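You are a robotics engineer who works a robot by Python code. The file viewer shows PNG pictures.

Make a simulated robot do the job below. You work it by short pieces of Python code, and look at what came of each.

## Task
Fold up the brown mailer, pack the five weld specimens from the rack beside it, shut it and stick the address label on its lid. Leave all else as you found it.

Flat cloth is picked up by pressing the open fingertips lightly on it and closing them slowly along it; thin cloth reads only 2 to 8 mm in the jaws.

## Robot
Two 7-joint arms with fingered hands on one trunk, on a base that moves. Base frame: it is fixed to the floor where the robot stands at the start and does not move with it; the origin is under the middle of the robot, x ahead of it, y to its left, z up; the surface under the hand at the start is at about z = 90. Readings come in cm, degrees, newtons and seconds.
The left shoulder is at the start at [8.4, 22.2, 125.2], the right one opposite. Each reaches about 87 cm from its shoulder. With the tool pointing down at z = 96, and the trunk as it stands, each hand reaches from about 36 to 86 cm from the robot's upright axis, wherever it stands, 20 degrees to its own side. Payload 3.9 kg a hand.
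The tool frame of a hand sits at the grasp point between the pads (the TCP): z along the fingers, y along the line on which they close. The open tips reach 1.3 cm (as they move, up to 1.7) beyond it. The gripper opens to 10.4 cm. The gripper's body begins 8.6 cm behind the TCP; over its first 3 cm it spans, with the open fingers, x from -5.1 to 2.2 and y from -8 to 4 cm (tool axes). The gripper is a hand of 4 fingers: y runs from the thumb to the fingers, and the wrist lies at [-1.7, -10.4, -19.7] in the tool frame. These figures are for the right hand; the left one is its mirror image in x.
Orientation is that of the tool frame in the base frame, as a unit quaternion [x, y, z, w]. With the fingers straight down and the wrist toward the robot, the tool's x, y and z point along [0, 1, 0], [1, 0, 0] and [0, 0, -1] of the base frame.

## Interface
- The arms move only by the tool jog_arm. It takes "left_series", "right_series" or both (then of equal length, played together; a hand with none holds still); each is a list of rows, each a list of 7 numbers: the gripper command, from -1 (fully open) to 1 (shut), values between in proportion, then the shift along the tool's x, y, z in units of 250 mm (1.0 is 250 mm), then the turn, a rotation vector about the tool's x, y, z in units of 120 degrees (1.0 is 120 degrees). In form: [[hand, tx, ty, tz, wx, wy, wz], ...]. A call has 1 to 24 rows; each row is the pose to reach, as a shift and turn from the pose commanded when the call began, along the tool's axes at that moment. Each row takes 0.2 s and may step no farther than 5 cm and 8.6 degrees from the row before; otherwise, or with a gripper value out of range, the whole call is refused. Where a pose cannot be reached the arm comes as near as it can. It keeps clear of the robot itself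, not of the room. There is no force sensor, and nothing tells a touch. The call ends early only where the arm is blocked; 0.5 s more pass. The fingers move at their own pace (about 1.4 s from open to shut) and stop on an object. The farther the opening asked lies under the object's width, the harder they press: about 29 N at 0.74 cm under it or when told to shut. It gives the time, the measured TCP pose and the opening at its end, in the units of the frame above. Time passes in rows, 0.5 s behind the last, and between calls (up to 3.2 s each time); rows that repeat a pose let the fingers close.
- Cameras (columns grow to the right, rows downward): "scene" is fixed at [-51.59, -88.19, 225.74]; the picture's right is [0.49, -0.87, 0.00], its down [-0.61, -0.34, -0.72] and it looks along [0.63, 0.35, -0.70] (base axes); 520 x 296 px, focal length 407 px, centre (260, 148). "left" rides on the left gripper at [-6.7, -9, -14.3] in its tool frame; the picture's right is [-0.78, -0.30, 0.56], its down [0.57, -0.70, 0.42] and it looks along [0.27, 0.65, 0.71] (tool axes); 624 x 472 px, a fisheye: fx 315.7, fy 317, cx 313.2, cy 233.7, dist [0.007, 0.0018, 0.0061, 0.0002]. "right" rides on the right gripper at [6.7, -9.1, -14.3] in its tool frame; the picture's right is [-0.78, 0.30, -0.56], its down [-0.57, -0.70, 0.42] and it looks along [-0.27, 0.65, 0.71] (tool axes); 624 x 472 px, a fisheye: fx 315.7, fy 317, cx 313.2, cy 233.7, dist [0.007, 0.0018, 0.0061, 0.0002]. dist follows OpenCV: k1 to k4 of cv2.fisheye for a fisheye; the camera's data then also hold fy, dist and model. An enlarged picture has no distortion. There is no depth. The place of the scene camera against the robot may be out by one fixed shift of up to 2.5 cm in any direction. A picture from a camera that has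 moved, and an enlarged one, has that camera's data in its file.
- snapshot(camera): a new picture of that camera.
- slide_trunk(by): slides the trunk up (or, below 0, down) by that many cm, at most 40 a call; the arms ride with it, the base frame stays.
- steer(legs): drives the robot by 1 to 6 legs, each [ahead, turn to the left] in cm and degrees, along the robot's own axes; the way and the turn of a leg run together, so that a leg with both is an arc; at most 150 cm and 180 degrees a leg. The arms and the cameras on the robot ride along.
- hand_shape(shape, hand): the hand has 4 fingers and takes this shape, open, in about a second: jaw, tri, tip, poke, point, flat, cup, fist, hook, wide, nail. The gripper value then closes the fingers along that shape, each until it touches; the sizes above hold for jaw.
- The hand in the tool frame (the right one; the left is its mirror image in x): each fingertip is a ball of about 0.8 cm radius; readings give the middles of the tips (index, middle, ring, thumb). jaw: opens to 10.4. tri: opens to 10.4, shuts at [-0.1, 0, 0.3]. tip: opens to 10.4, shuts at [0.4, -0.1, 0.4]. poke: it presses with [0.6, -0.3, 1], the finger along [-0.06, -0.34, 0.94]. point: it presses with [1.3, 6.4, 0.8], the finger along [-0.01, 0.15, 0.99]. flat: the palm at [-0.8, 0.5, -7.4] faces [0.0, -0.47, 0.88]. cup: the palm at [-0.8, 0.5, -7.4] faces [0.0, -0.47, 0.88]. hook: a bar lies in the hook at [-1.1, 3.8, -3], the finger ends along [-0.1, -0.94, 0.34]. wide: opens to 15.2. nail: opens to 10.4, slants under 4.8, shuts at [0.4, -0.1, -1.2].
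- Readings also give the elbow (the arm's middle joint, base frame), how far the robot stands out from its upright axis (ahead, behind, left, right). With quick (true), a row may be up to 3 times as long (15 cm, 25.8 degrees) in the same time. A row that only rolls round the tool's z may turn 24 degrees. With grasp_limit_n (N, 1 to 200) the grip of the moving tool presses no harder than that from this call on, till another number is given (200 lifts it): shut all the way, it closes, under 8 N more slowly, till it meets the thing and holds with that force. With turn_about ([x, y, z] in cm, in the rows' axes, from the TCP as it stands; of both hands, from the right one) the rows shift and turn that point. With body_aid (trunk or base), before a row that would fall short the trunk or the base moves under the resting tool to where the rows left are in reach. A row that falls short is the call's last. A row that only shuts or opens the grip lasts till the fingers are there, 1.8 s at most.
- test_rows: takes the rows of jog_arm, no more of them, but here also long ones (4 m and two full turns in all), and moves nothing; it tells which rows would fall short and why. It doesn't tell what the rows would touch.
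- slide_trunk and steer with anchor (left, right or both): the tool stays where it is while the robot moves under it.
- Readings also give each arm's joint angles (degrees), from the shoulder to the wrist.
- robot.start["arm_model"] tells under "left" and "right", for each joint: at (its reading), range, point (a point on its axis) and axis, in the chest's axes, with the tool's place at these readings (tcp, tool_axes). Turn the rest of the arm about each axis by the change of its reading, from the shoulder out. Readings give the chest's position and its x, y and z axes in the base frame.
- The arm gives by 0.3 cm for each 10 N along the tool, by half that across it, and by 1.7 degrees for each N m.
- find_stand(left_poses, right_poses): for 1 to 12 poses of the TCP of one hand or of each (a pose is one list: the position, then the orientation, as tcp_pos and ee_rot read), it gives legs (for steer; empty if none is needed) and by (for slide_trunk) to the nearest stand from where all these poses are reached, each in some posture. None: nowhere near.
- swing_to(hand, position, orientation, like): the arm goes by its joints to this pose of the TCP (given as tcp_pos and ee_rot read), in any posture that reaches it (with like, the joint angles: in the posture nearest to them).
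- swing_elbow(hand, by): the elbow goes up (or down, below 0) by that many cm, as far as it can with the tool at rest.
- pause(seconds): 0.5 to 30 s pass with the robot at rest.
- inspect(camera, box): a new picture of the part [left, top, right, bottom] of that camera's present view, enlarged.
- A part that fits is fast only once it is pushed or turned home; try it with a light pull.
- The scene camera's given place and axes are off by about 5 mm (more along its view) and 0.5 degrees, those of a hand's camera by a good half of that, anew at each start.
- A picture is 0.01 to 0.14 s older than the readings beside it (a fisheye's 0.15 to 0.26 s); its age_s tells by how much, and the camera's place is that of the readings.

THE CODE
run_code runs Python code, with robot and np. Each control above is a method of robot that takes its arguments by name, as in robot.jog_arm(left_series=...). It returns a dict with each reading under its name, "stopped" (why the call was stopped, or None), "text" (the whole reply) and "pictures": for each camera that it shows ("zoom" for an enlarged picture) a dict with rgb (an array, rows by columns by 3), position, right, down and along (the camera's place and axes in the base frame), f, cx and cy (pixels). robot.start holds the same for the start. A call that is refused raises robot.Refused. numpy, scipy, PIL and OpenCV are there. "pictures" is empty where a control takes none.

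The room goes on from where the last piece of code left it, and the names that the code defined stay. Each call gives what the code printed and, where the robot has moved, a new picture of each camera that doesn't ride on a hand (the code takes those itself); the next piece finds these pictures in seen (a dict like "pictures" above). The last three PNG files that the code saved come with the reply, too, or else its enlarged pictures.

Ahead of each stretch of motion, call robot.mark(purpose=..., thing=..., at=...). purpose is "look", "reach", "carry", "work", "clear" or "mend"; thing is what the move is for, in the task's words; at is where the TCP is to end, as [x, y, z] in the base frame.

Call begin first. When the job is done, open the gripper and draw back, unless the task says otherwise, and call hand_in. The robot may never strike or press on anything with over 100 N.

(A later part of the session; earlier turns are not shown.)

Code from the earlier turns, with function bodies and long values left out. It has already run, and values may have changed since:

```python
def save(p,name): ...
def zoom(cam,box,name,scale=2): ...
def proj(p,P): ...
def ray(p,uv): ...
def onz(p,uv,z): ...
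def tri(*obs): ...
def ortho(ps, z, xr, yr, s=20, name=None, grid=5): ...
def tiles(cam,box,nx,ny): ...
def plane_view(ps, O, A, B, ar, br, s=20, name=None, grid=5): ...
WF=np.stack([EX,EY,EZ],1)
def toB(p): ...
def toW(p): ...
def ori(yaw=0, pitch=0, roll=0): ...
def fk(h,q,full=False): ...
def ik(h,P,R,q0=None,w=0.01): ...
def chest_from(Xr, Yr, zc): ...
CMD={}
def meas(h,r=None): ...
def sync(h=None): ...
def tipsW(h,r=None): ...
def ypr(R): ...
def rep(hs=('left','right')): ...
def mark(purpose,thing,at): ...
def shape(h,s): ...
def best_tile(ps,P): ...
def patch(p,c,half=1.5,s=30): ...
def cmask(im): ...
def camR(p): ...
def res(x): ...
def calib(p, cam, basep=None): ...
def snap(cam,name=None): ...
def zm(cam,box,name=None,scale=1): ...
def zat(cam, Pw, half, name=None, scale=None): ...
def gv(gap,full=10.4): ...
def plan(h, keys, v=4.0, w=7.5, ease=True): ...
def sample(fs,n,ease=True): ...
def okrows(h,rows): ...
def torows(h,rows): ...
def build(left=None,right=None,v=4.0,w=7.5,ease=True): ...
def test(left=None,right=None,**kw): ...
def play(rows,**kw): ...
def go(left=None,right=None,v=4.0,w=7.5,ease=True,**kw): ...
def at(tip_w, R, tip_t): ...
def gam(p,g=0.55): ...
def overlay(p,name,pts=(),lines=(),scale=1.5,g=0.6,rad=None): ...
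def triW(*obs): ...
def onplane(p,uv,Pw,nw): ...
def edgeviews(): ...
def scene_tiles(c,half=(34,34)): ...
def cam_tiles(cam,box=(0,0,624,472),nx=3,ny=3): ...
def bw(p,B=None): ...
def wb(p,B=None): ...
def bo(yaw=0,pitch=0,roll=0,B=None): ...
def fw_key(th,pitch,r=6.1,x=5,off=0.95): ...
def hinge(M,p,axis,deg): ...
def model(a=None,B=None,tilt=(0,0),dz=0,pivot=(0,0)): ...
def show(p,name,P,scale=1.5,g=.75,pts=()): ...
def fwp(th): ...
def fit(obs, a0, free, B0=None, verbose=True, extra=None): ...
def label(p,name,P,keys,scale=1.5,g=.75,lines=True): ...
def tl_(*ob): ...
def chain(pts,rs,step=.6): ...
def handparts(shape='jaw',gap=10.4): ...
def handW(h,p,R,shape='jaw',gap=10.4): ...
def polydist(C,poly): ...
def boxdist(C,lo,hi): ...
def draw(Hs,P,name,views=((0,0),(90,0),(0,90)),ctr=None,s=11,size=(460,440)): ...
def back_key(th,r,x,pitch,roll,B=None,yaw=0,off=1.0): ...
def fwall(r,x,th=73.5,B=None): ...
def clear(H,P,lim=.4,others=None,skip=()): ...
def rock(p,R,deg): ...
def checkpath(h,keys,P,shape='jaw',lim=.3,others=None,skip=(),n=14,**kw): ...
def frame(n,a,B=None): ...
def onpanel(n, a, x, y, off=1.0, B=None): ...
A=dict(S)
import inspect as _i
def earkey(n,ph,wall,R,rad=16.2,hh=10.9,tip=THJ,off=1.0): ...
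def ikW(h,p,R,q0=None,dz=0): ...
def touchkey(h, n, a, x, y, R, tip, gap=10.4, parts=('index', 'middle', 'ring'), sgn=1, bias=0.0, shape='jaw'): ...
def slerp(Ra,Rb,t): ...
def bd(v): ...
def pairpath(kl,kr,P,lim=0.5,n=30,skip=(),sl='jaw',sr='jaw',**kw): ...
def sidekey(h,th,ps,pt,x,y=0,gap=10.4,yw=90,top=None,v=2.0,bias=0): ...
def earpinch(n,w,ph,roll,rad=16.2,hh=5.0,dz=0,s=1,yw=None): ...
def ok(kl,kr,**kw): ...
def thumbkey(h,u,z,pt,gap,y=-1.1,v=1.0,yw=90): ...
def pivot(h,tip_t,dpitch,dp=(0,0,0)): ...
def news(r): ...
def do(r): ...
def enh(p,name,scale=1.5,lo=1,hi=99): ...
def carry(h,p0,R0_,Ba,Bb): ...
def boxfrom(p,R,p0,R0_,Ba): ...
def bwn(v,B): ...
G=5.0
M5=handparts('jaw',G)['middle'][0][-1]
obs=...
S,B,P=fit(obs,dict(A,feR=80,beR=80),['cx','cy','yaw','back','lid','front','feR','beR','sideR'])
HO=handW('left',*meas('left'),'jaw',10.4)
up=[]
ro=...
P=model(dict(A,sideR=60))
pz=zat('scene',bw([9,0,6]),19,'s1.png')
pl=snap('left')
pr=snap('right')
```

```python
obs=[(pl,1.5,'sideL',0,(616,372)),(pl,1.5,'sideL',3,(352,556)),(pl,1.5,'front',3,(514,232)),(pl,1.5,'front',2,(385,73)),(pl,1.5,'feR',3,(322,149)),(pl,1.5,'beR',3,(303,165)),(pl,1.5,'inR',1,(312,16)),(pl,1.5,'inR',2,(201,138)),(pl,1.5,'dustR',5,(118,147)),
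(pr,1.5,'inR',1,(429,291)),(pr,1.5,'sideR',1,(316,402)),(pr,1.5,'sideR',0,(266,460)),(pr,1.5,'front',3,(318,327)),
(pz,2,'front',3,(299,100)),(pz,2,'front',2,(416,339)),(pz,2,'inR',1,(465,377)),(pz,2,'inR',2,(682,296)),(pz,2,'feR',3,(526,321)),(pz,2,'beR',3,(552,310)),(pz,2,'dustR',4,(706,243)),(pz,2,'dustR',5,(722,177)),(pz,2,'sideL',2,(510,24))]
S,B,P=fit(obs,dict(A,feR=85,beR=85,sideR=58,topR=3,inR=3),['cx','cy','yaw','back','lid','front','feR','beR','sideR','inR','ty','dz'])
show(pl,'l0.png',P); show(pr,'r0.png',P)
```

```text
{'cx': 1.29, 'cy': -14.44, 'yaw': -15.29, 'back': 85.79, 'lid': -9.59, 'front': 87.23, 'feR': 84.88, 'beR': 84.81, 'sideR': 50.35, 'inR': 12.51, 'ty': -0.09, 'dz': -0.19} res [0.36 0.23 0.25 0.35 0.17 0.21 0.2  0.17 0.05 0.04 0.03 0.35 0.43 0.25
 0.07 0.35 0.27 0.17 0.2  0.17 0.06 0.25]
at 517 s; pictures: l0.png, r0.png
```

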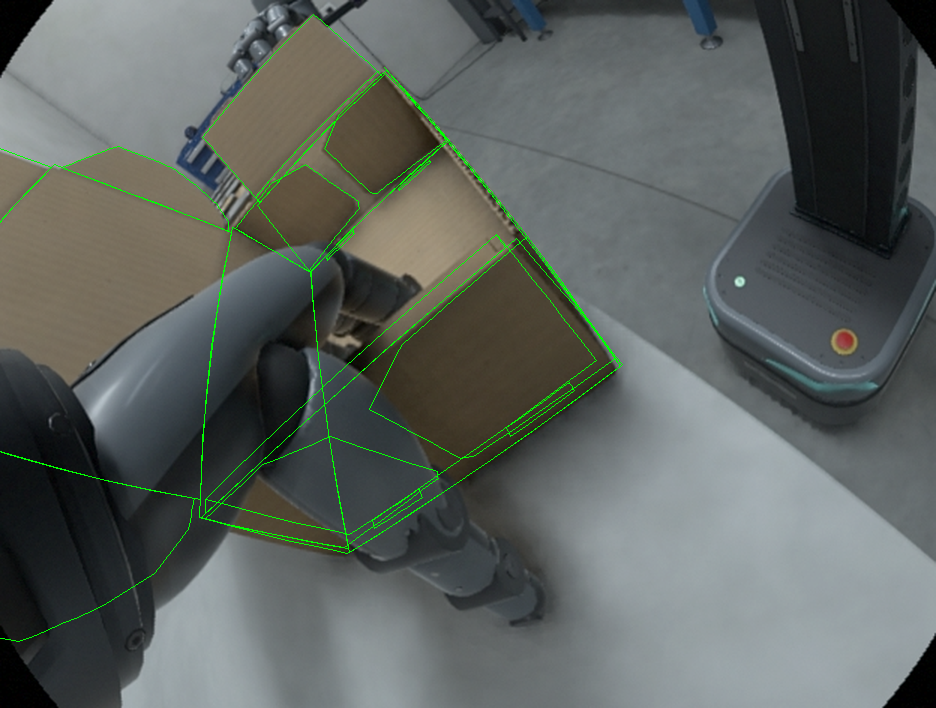

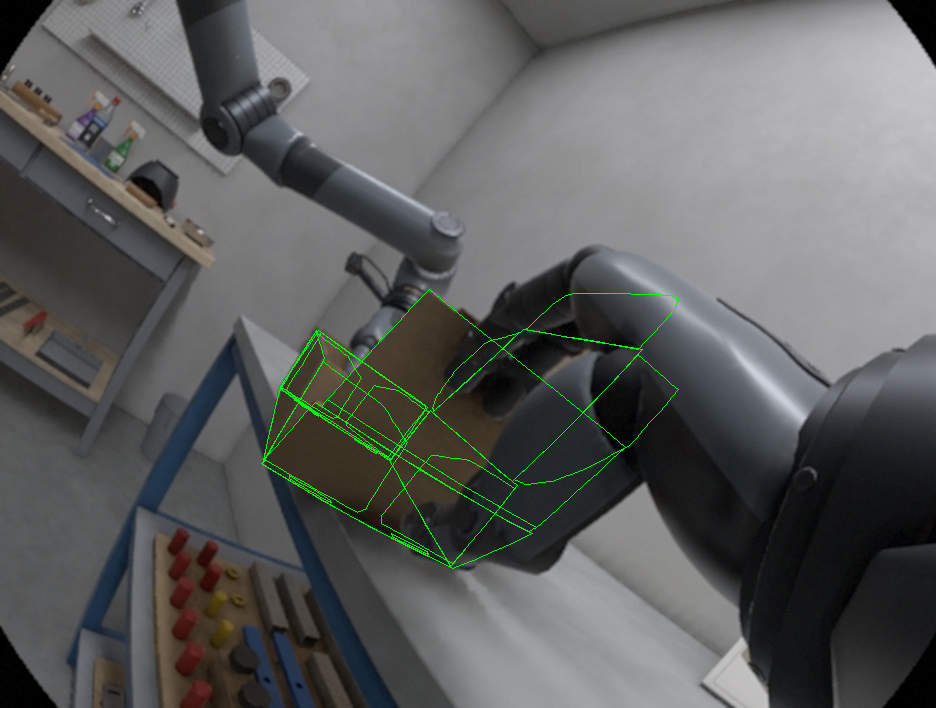

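```python
BX=B; A.update({k:S[k] for k in('back','lid','front')}); A.update(feR=90,beR=90)
ro=[sidekey('right',64,16,52,25.2,y=-.6,gap=G,yw=87),sidekey('right',78,16,49,25.5,y=-.3,gap=G,yw=89),sidekey('right',90,18,46,25.7,gap=G),sidekey('right',92,31,43,25.6,gap=G),sidekey('right',92,45,39,25.3,gap=G),sidekey('right',92,60,35,24.9,gap=G),sidekey('right',91,75,30,24.6,gap=G),sidekey('right',88,87,25,24.3,gap=G)]
go(None,ro[:4]); rep()
P=model(dict(A,sideR=92,topR=15,inR=16)); pl=snap('left'); show(pl,'l0.png',P); pz=zat('scene',bw([6,0,6]),19); show(pz,'s1.png',P,2); pr=snap('right'); show(pr,'r0.png',P)
```

```text
(64, 16) mid [17.2 -0.6 12.5] thumb [21.4 -1.9  7.4] 
(78, 16) mid [14.  -0.3 13.7] thumb [18.5 -1.5  8.8] 
(90, 18) mid [10.9 -0.  14. ] thumb [15.7 -1.1  9.4] 
(92, 31) mid [ 9.2 -0.  13.5] thumb [14.2 -1.1  9.1] 
(92, 45) mid [ 8.1 -0.  12.6] thumb [13.4 -1.1  8.5] 
(92, 60) mid [ 7.4 -0.  11.4] thumb [13.  -1.1  7.7] thumb-feR 1.0; thumb-sideR 0.5; thumb-topR 0.5
(91, 75) mid [ 7.2 -0.  10.3] thumb [13.  -1.1  7.1] thumb-feR 0.7; thumb-sideR 0.4; thumb-topR 0.6
(88, 87) mid [ 7.6 -0.   9.5] thumb [13.7 -1.1  6.9] thumb-sideR 0.7; thumb-topR 0.9
left tcp [-10.25 -12.53   1.28] ypr [-106.8    1.4    0.9] dev [-0.17  0.15  0.63] 1.7 gap 10.39 jaw
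   tips(tool) [[-1.17, 5.89, 0.27], [1.06, 6.11, 0.41], [3.5, 5.97, 0.07], [-0.05, -6.04, 0.13]] 
   tips(W) [[-4.94, -15.36, 1.13], [-4.09, -13.28, 1.04], [-3.52, -10.91, 1.41], [-16.04, -10.83, 1.0]] 
   q [45.6, 47.8, -41.9, 84.0, 100.7, -81.5, -74.1] elbow [-33. -40.  23.]
right tcp [ 12.44 -18.83  11.53] ypr [74.9 43.  -0.2] dev [ 0.01 -0.2  -0.01] 0.2 gap 4.96 jaw
   tips(tool) [[1.05, 3.23, 0.39], [-1.11, 3.31, 0.36], [-3.17, 3.27, 0.15], [0.02, -3.4, 0.24]] 
   tips(W) [[9.62, -19.16, 13.44], [10.15, -17.06, 13.53], [10.86, -15.12, 13.66], [14.68, -19.45, 9.04]] 
   q [9.7, 42.0, -12.9, 117.9, 104.8, -51.8, -54.0] elbow [ 47. -55.  14.]
at 519 s; pictures: scene, l0.png, s1.png, r0.png
```

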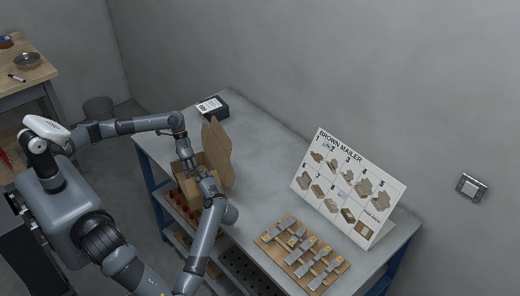

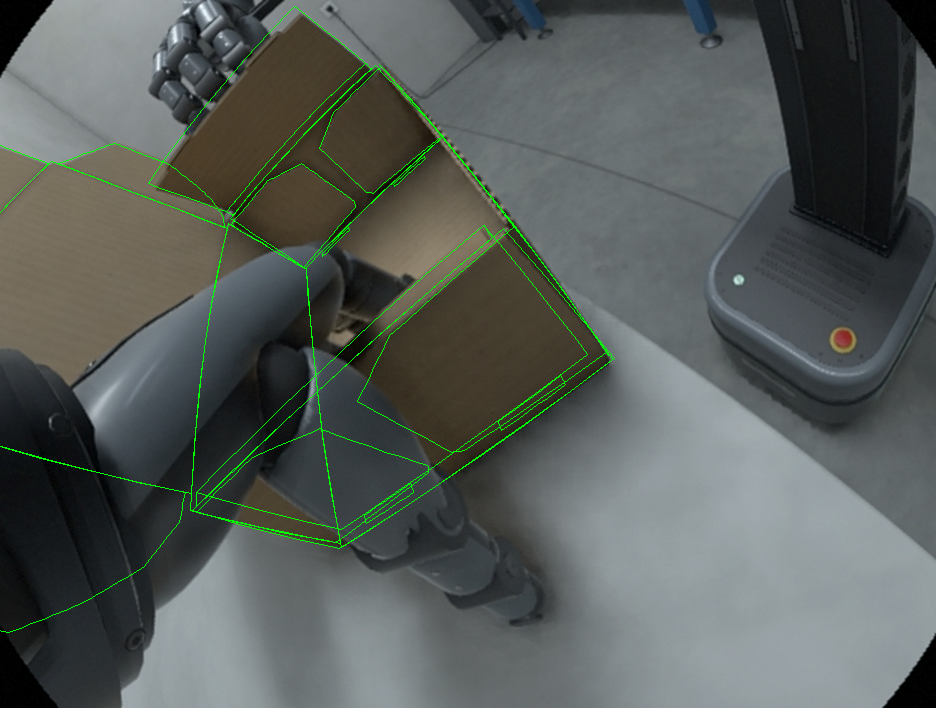

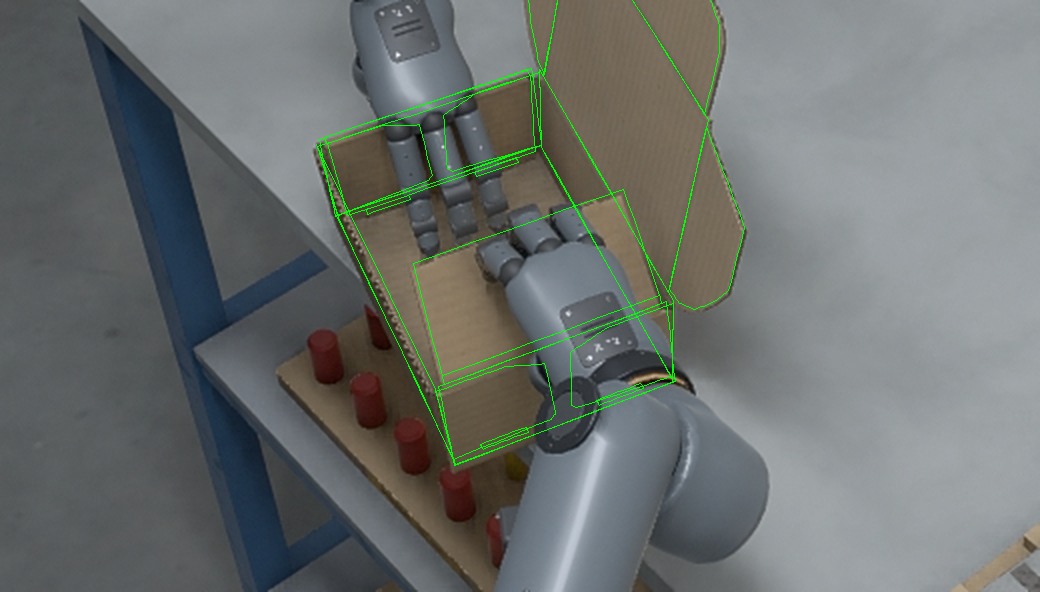

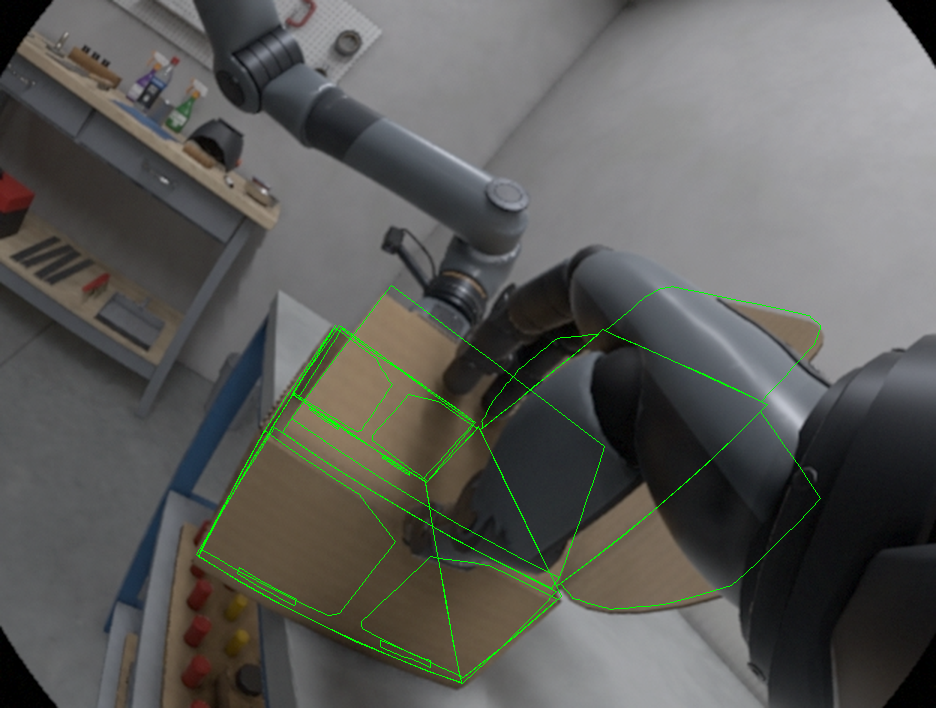

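```python
go(None,ro[4:]); rep(['right'])
P=model(dict(A,sideR=89,topR=43,inR=44)); z1=zat('left',bw([10,0,5]),12); enh(z1,'z1.png'); pz=zat('scene',bw([8,0,6]),13); show(pz,'s1.png',P,2); pr=snap('right'); show(pr,'r0.png',P)
```

```text
right tcp [ 11.19 -18.49   8.45] ypr [74.5 24.9 -0.1] dev [-0.16 -0.16 -0.05] 0.2 gap 5.09 jaw
   tips(tool) [[0.93, 3.32, 0.43], [-1.05, 3.33, 0.42], [-3.17, 3.27, 0.15], [0.02, -3.4, 0.24]] 
   tips(W) [[7.87, -18.54, 9.46], [8.39, -16.63, 9.47], [9.12, -14.63, 9.7], [14.06, -19.31, 6.8]] 
   q [19.6, 47.6, -25.7, 119.5, 86.3, -52.8, -34.9] elbow [ 48. -51.  17.]
at 520 s; pictures: scene, z1.png, s1.png, r0.png
```

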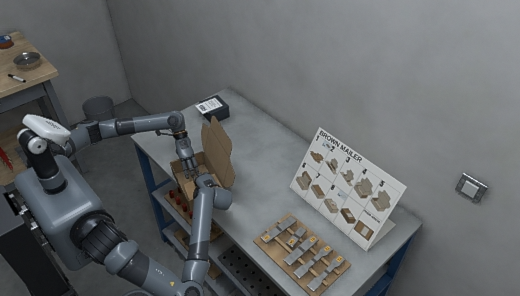

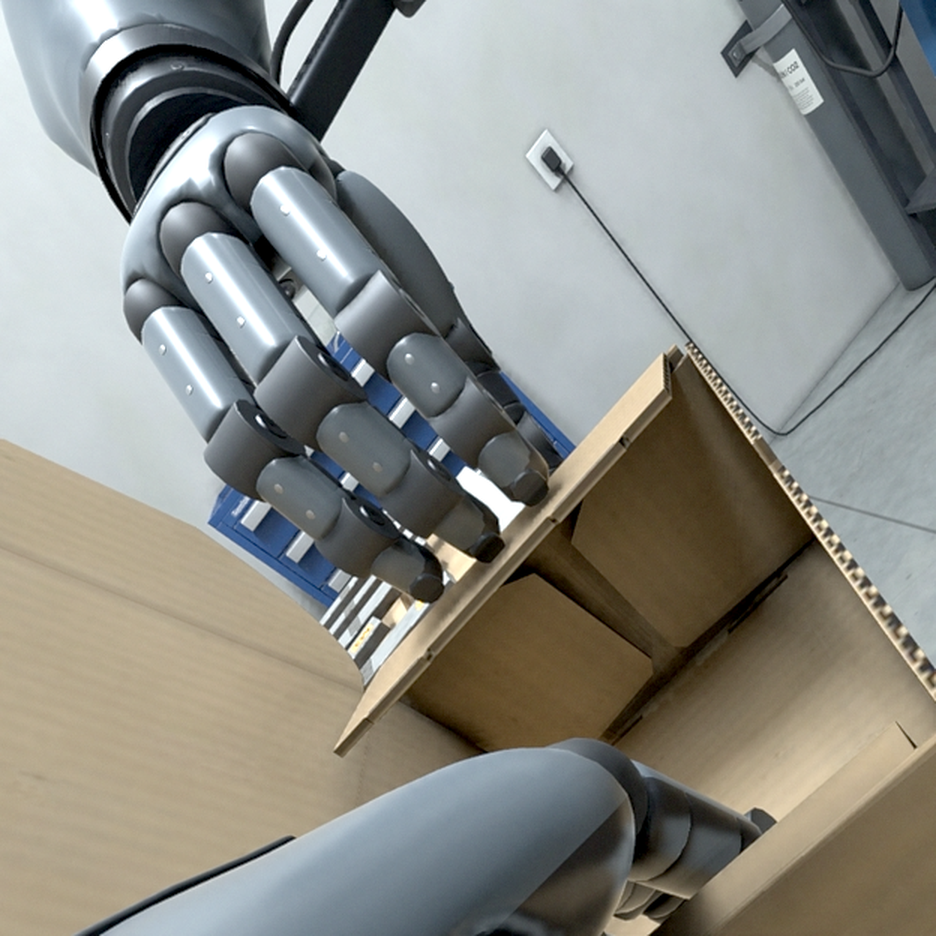

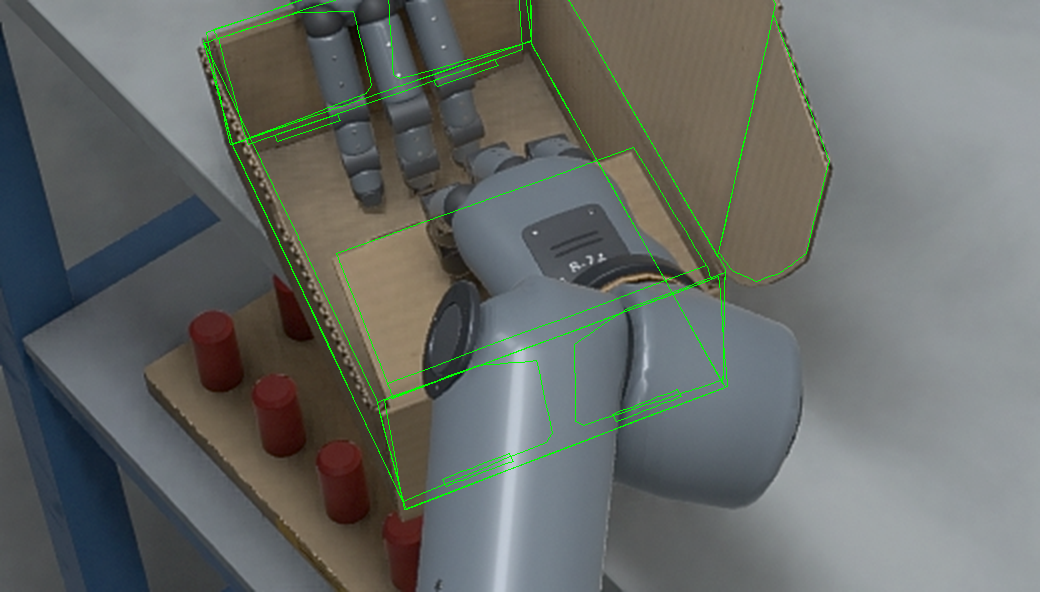

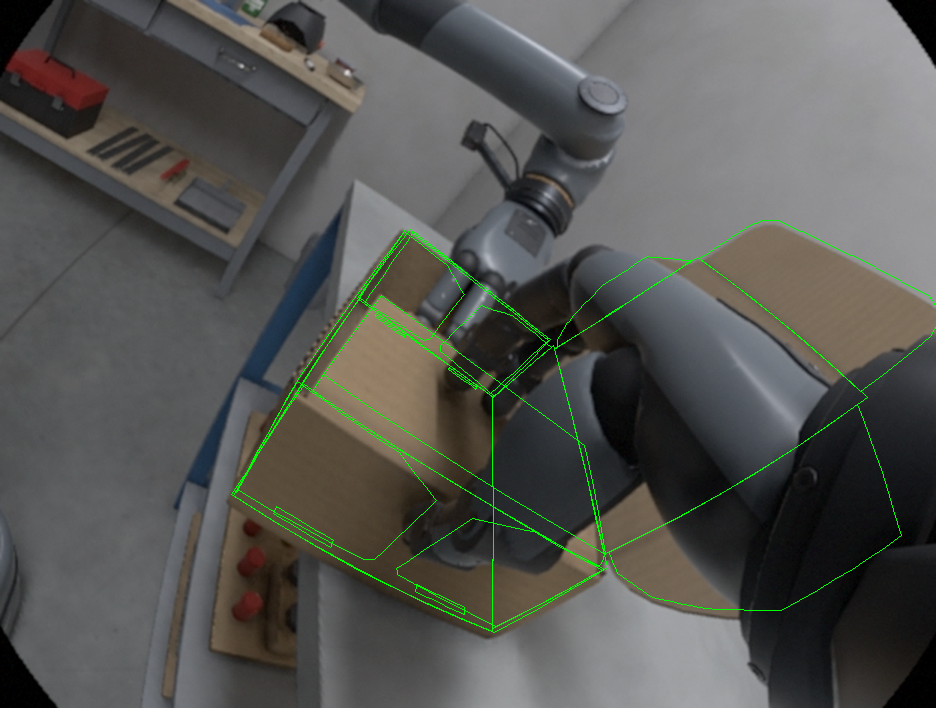

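```python
BX={'c':bw([.22,0,0]),'yaw':BX['yaw']}; A.update(sideR=90,topR=60,inR=60)
kk=[thumbkey('right',13.05,6.2,21,G),thumbkey('right',12.9,5.4,15,G),thumbkey('right',12.85,4.7,9,G),thumbkey('right',12.8,4.0,3,G)]
kc=[thumbkey('right',12.78,3.3,1,3.6,v=.5),thumbkey('right',12.76,2.8,0,2.4,v=.5),thumbkey('right',12.74,2.75,5,1.2,v=.4),thumbkey('right',12.6,2.75,9,0.0,v=.4)]
ok(None,kk+kc); mark('work','right inner wall of the mailer',kc[-1][0]); go(None,kk+kc,w=3.5,grasp_limit_n=200); rep(['right']); print([np.round(wb(t),1) for t in tipsW('right')])
z1=zat('left',bw([11,0,3]),10); enh(z1,'z1.png'); pz=zat('scene',bw([8,0,6]),13,'s1.png'); pr=snap('right'); show(pr,'r0.png',model(dict(A,topR=90,inR=90)))
```

```text
fingers [6.8 0.  8.4] thumb-feR 0.6; thumb-sideR 0.3
fingers [ 6.4 -0.   6.9] thumb-feR 0.4; thumb-sideR 0.2
fingers [ 6.2 -0.   5.5] thumb-feR 0.4; thumb-sideR 0.1
fingers [6.1 0.  4.2] thumb-feR 0.3; thumb-sideR 0.1; thumb-topR 0.5
fingers [7.5 0.  3.2] thumb-feR 0.3; thumb-sideR 0.0
fingers [8.7 0.  2.7] thumb-feR 0.3; thumb-sideR 0.0
fingers [9.9 0.  2.9] thumb-feR 0.2; thumb-sideR -0.0
fingers [10.9  0.   2.9] index-feR -0.2; index-sideR 0.0; index-topR 0.6; middle-feR 0.0; middle-beR 0.1; middle-sideR 0.0; ring-beR -0.3; ring-sideR -0.0; thumb-feR 0.1; thumb-sideR -0.2
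right tcp [ 12.43 -18.79   3.16] ypr [74.3  8.9 -0.4] dev [-0.12 -0.13 -0.03] 0.6 gap 2.69 jaw
   tips(tool) [[0.82, 2.13, 0.39], [-1.08, 2.18, 0.28], [-3.13, 2.3, 0.05], [0.1, -1.47, 0.09]] 
   tips(W) [[10.13, -18.99, 3.1], [10.61, -17.15, 3.23], [11.09, -15.16, 3.49], [13.79, -19.27, 2.84]] 
   q [25.7, 48.6, -36.4, 117.1, 73.8, -58.5, -25.7] elbow [ 47. -48.  18.]
[array([ 9.5, -2.1,  3.1]), array([ 9.5, -0.2,  3.2]), array([9.4, 1.9, 3.5]), array([13.1, -1.4,  2.8])]
at 524 s; pictures: scene, z1.png, s1.png, r0.png
```

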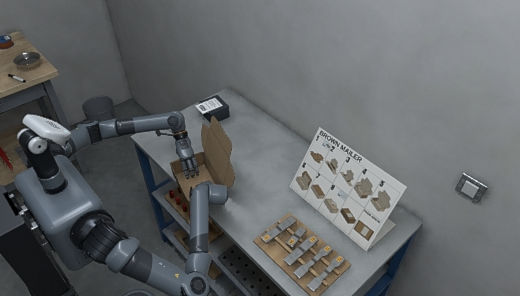

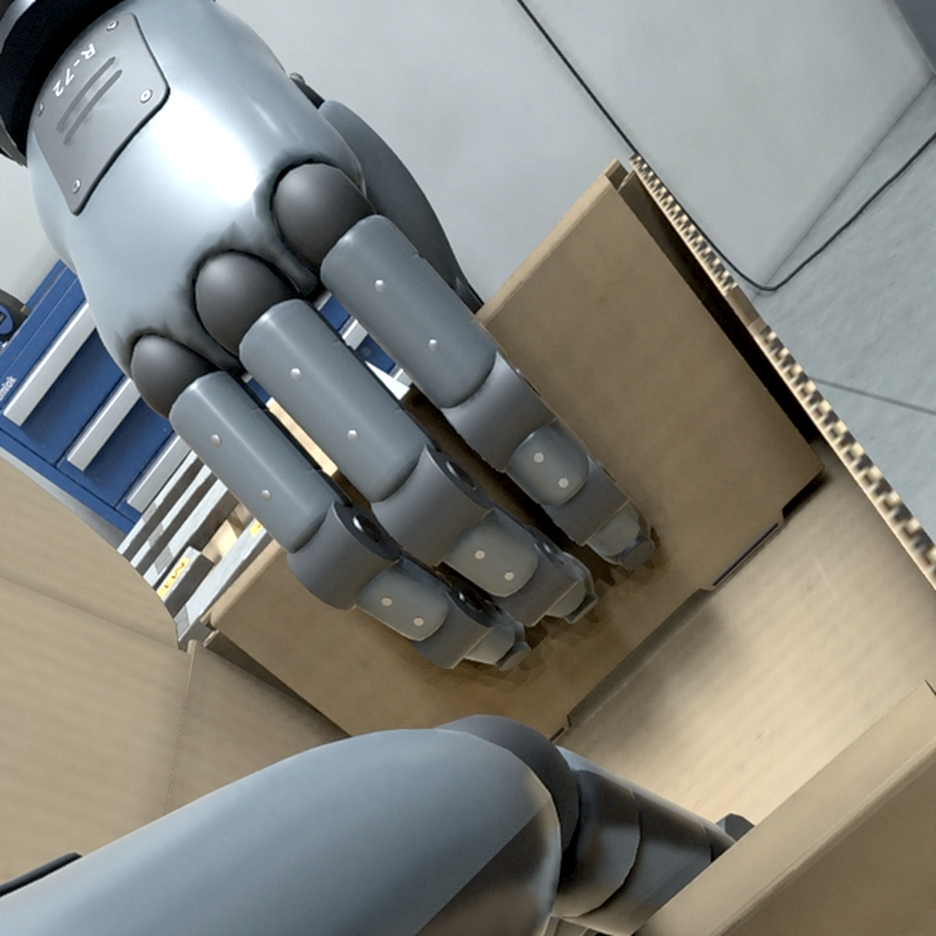

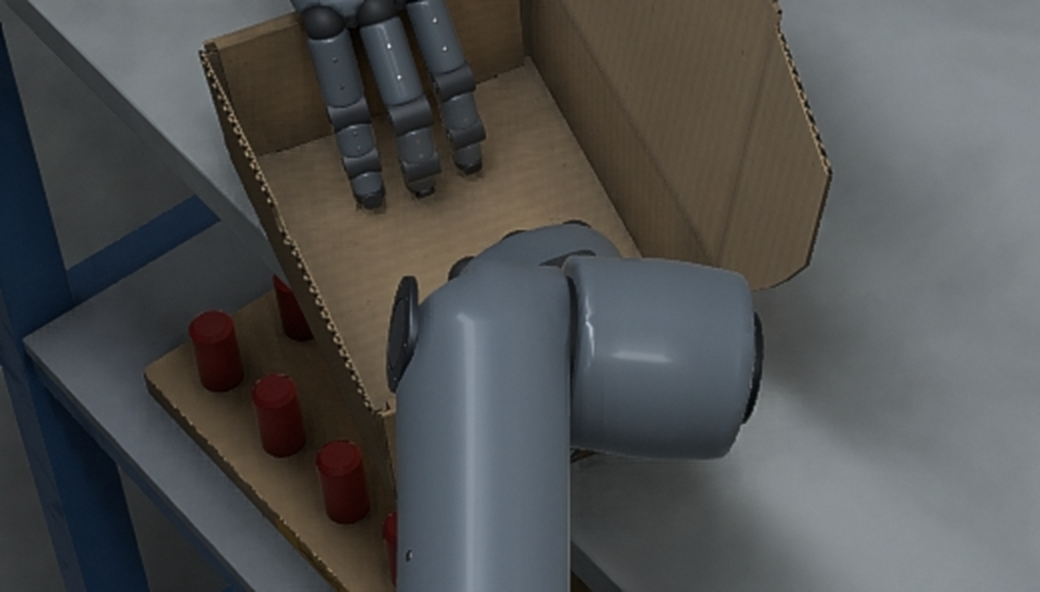

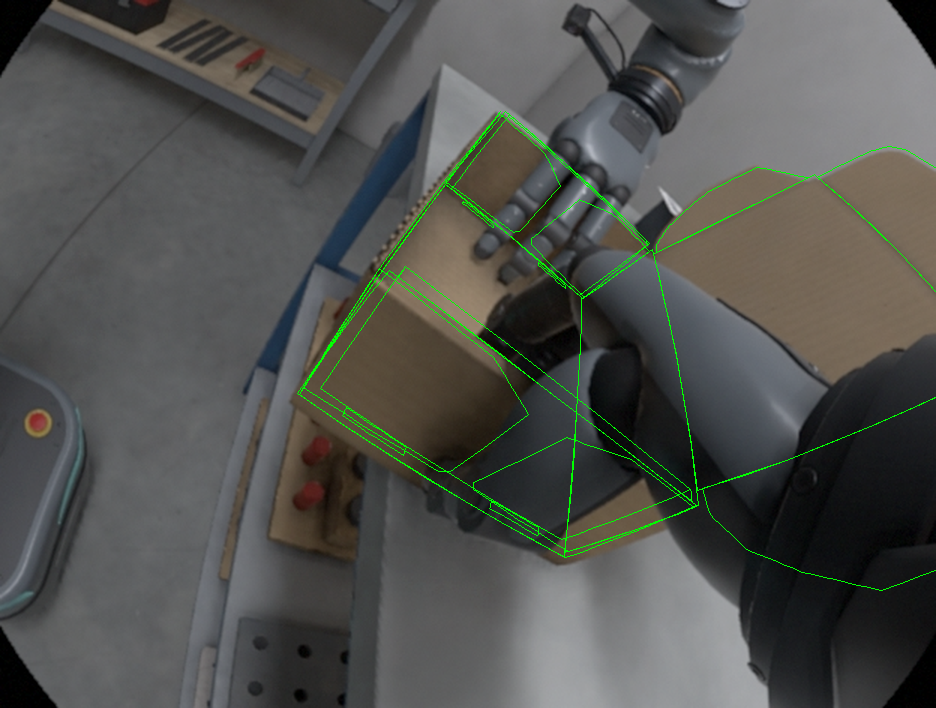

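```python
tt=np.array([.1,-1.47,.1]); p,R=pivot('right',tt,-7,(.3,0,0))
print('finger rise',((p+R@[-1.07,2.2,.3])-(CMD['right'][0]+CMD['right'][1]@[-1.07,2.2,.3])).round(2))
r=go(None,[(p,R,1)],w=2.0); rep(['right']); print([np.round(wb(t),1) for t in tipsW('right')])
z1=zat('left',bw([11,0,3]),10); enh(z1,'z1.png')
```

```text
finger rise [ 0.36 -0.1   0.44]
right tcp [ 12.93 -18.78   3.27] ypr [74.7 15.7  0.1] dev [ 0.04 -0.03 -0.09] 0.3 gap 1.12 jaw
   tips(tool) [[0.8, 1.2, 0.31], [-1.13, 1.29, 0.33], [-3.11, 1.43, 0.01], [0.03, -0.65, 0.09]] 
   tips(W) [[11.52, -19.23, 3.3], [11.94, -17.34, 3.3], [12.41, -15.42, 3.64], [13.5, -18.97, 3.01]] 
   q [21.8, 50.0, -33.0, 117.1, 80.8, -53.5, -32.6] elbow [ 48. -50.  18.]
[array([10.9, -1.9,  3.3]), array([10.8,  0. ,  3.3]), array([10.8,  2. ,  3.6]), array([12.8, -1.1,  3. ])]
at 526 s; pictures: scene, z1.png
```

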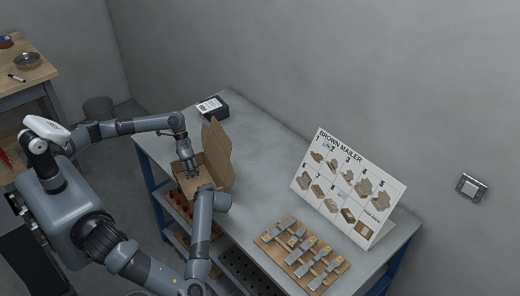

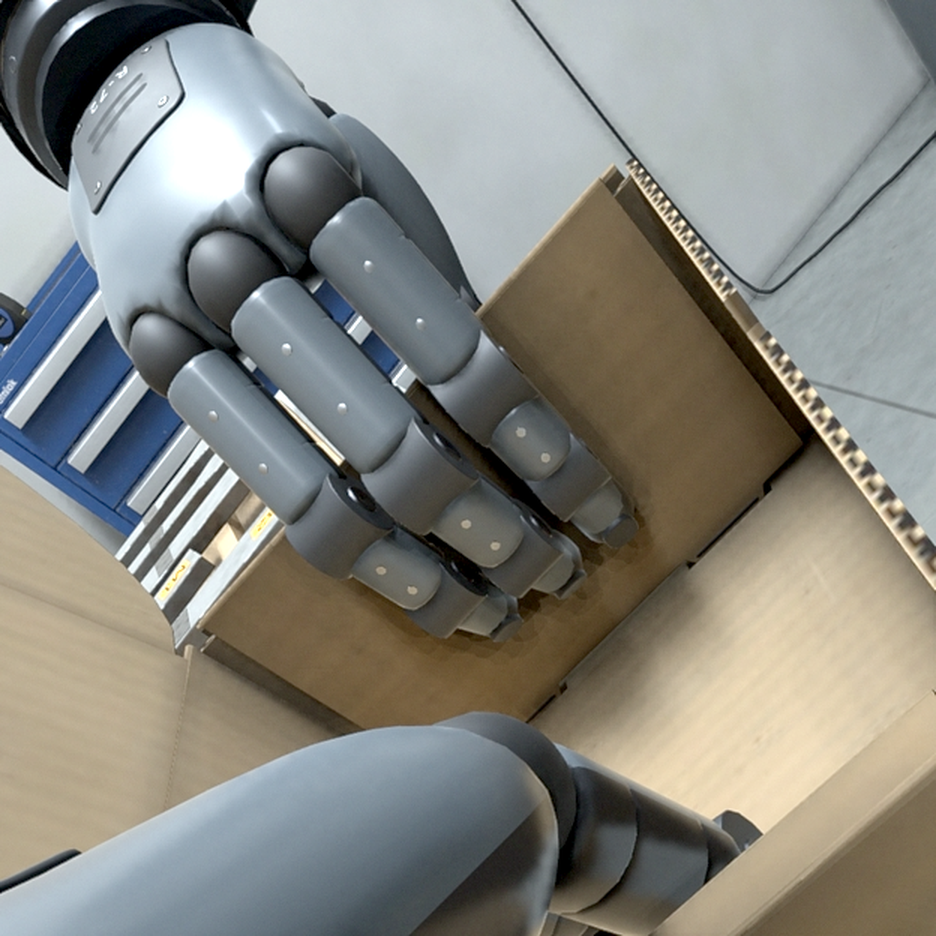

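```python
tt=np.array([0,-.65,.1]); p,R=pivot('right',tt,13,(0,0,-.15)); pR0,RR0=p,R
r=go(None,[(p,R,1),(p+[0,0,-.65],R,1,.3)],w=4.0); rep(['right']); print([np.round(wb(t),1) for t in tipsW('right')])
z1=zat('left',bw([11.4,-4,0.2]),2.6); enh(z1,'z1.png'); z2=zat('left',bw([11.4,0,3]),9); enh(z2,'z2.png')
pz=zat('scene',[56,-7,2],13,'s1.png')
```

```text
right tcp [ 12.71 -18.95   3.16] ypr [74.4  3.2 -0.3] dev [-0.13 -0.21  0.74] 0.5 gap 1.06 jaw
   tips(tool) [[0.83, 1.06, 0.28], [-1.13, 1.2, 0.19], [-3.04, 1.37, -0.04], [0.05, -0.82, 0.14]] 
   tips(W) [[11.45, -19.46, 2.94], [11.85, -17.53, 3.04], [12.21, -15.65, 3.29], [13.48, -19.22, 2.97]] 
   q [30.1, 49.0, -39.9, 116.6, 71.6, -62.3, -21.3] elbow [ 47. -46.  19.]
[array([10.9, -2.2,  2.9]), array([10.8, -0.2,  3. ]), array([10.6,  1.7,  3.3]), array([12.8, -1.4,  3. ])]
at 528 s; pictures: scene, z1.png, z2.png, s1.png
```

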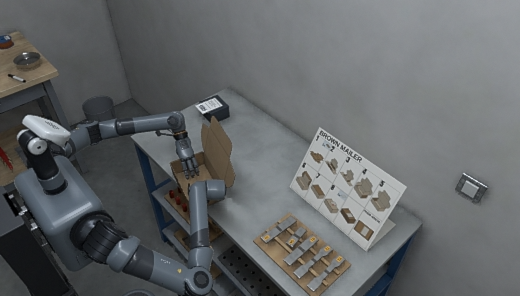

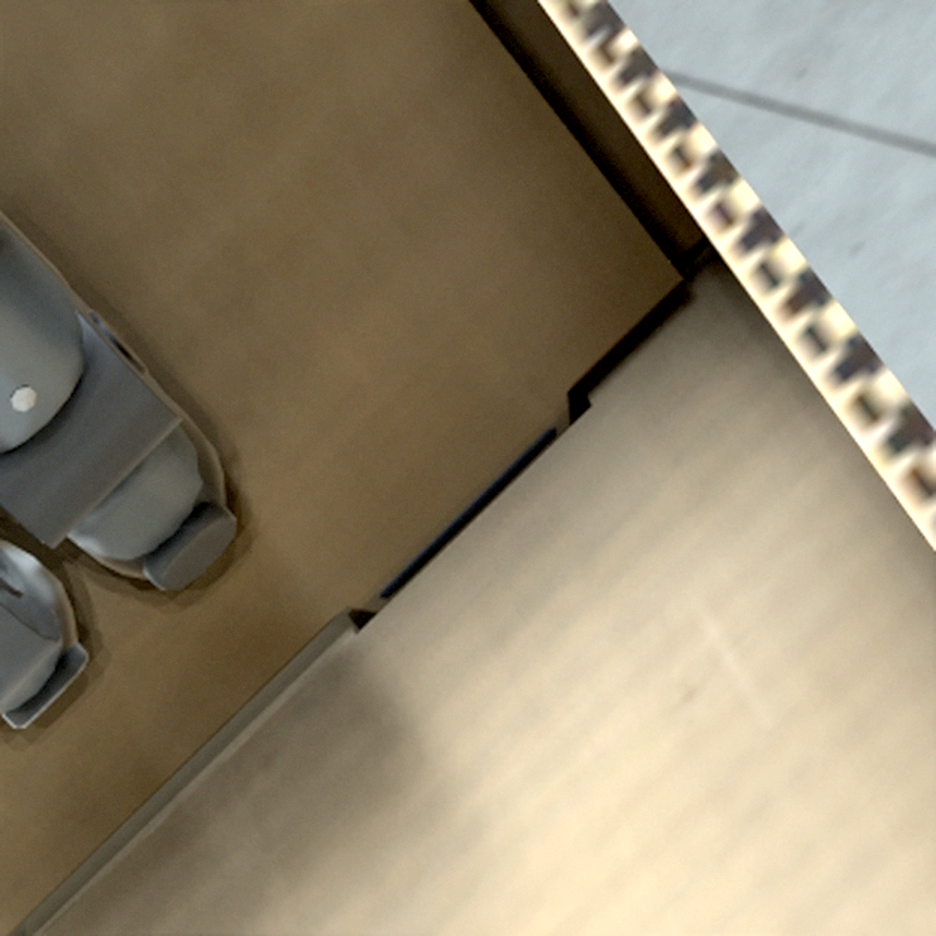

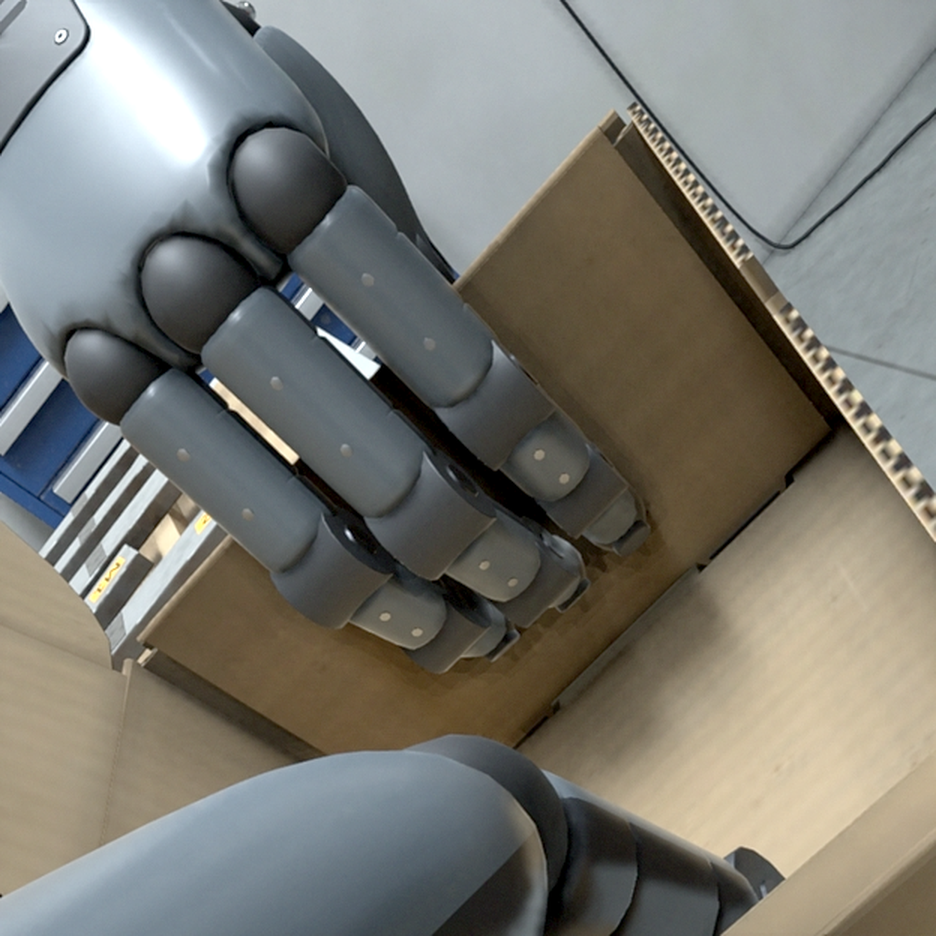

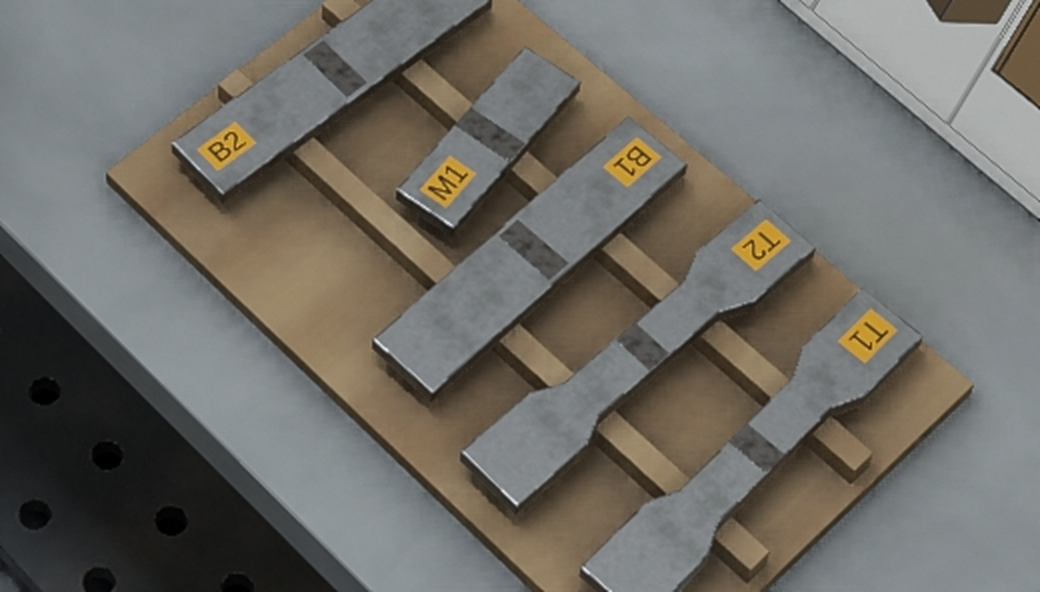

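```python
zA=zat('scene',[48,-6,2],9.5,'zA.png'); zB=zat('scene',[63,-7,2],10.5,'zB.png')
zL=zat('left',[52,-8,2],14); enh(zL,'zL.png')
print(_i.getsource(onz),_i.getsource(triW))
```

```text
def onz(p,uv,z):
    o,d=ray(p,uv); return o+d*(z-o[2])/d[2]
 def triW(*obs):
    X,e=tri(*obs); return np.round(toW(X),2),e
at 528 s; pictures: zA.png, zB.png, zL.png
```

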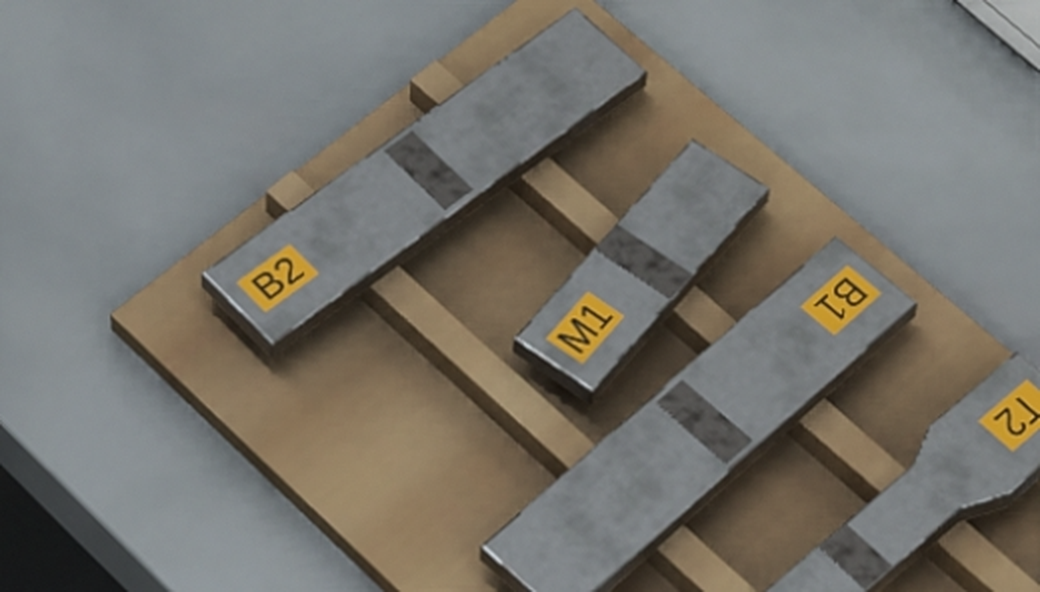

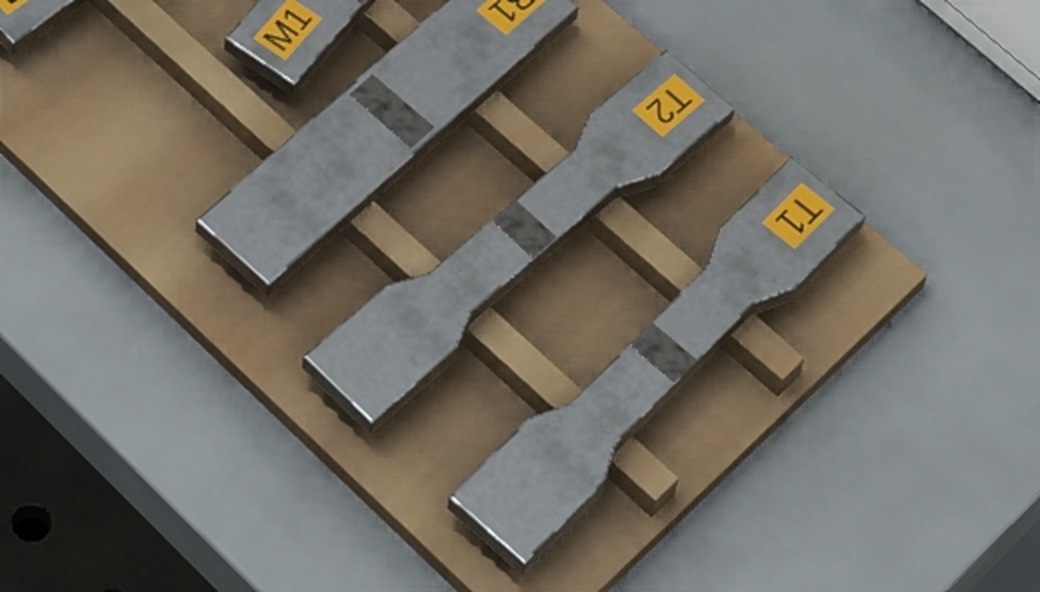

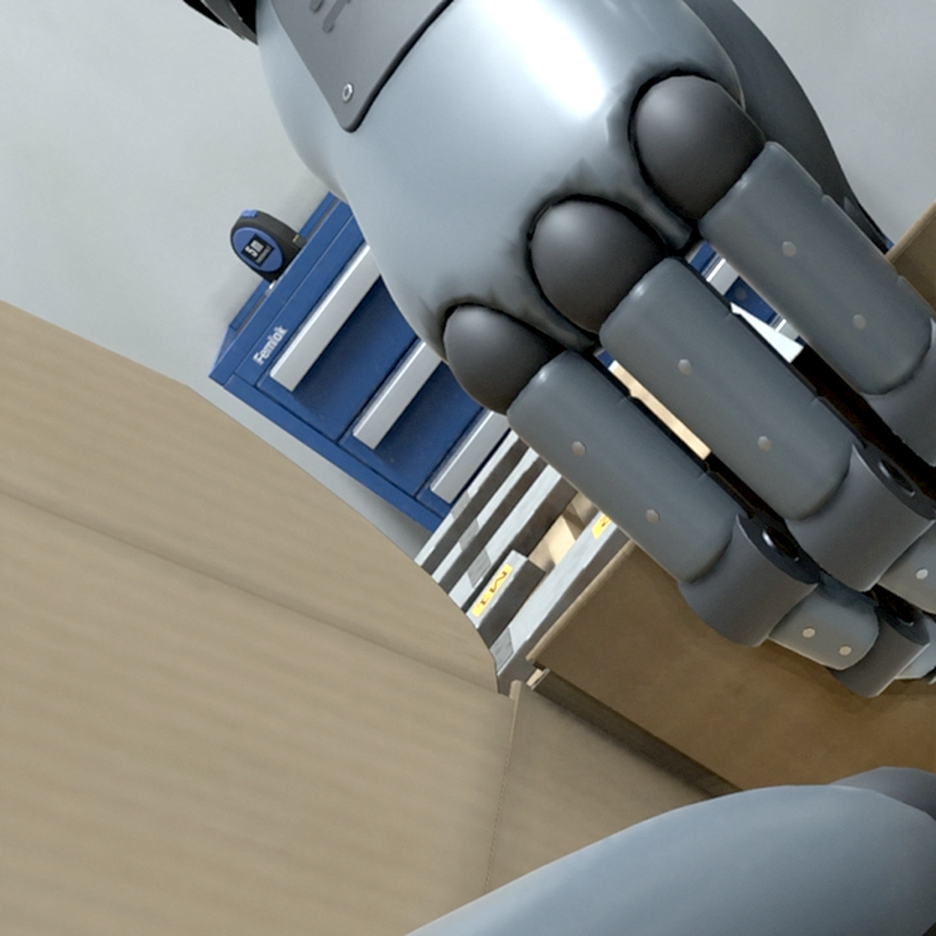

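```python
def pz_(p,uv,z,sc=2):
    o,d=ray(p,np.array(uv)/sc-.5); o=toW(o); d=WF.T@d; return o+d*(z-o[2])/d[2]
def height(p,bot,top,zb,sc=2):
    b=pz_(p,bot,zb,sc); zs=np.linspace(zb,zb+4,401); e=[np.linalg.norm(pz_(p,top,z,sc)[:2]-b[:2]) for z in zs]; return round(zs[int(np.argmin(e))],2)
zb=height(zA,(112,331),(111,317),0); print('board',zb,height(zB,(925,288),(926,276),0))
print('batten',height(zB,(781,394),(780,376),zb),height(zB,(654,515),(654,498),zb))
print('thick',height(zA,(271,358),(271,345),1.9),height(zB,(524,577),(524,564),1.9),height(zB,(267,298),(267,285),1.9))
ZT=2.7
SP={'B2':[(zA,(202,274)),(zA,(271,345)),(zA,(647,74)),(zA,(573,10))],'M1':[(zA,(514,339)),(zA,(590,392)),(zA,(768,188)),(zA,(694,139))],
    'B1':[(zB,(196,220)),(zB,(267,285)),(zA,(916,306)),(zA,(835,237))],'T2':[(zB,(304,356)),(zB,(371,423)),(zB,(733,110)),(zB,(665,51))],'T1':[(zB,(450,496)),(zB,(524,564)),(zB,(864,217)),(zB,(791,157))]}
def spec(c):
    c=np.array(c); ax=(c[2]+c[3]-c[0]-c[1])/2; return c.mean(0),np.degrees(np.arctan2(-ax[0],ax[1])),np.linalg.norm(ax),(np.linalg.norm(c[1]-c[0])+np.linalg.norm(c[2]-c[3]))/2
for n,o in SP.items():
    c=[pz_(p,uv,ZT) for p,uv in o]; m,yw,L,Wd=spec(c); print(n,np.round(m,2),'yaw %.1f L %.1f W %.2f'%(yw,L,Wd),np.round([x[:2] for x in c],1).tolist())
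print('neck',np.linalg.norm(pz_(zB,(630,347),ZT)-pz_(zB,(674,381),ZT)),np.linalg.norm(pz_(zB,(493,224),ZT)-pz_(zB,(534,257),ZT)))
print('battens',[np.round(pz_(p,uv,1.9),1) for p,uv in [(zA,(267,192)),(zA,(292,171)),(zA,(411,82)),(zA,(436,61)),(zB,(654,498)),(zB,(678,478)),(zB,(780,376)),(zB,(803,360))]])
```

```text
board 0.8 0.74
batten 1.89 1.88
thick 2.63 2.75 2.75
B2 [42.74 -5.27  2.7 ] yaw -2.4 L 16.0 W 3.38 [[40.7, -13.2], [44.1, -13.3], [44.8, 2.7], [41.4, 2.7]]
M1 [49.72 -2.57  2.7 ] yaw 8.5 L 9.7 W 2.92 [[49.0, -7.6], [51.9, -7.2], [50.4, 2.4], [47.6, 2.0]]
B1 [54.97 -5.36  2.7 ] yaw 1.0 L 16.0 W 3.40 [[53.4, -13.4], [56.8, -13.3], [56.6, 2.6], [53.1, 2.6]]
T2 [61.21 -5.33  2.7 ] yaw -0.9 L 18.0 W 3.18 [[59.5, -14.3], [62.7, -14.4], [62.9, 3.6], [59.8, 3.7]]
T1 [67.45 -5.27  2.7 ] yaw 2.1 L 18.0 W 3.20 [[66.2, -14.3], [69.4, -14.2], [68.7, 3.8], [65.5, 3.7]]
neck 1.8161557363643774 1.7973045310511726
battens [array([39.5, -9.2,  1.9]), array([39.4, -8.1,  1.9]), array([39.5, -2.8,  1.9]), array([39.4, -1.6,  1.9]), array([70.5, -9. ,  1.9]), array([70.5, -7.9,  1.9]), array([70.4, -2.6,  1.9]), array([70.6, -1.5,  1.9])]
at 528 s; pictures: none, as the robot has not moved
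```

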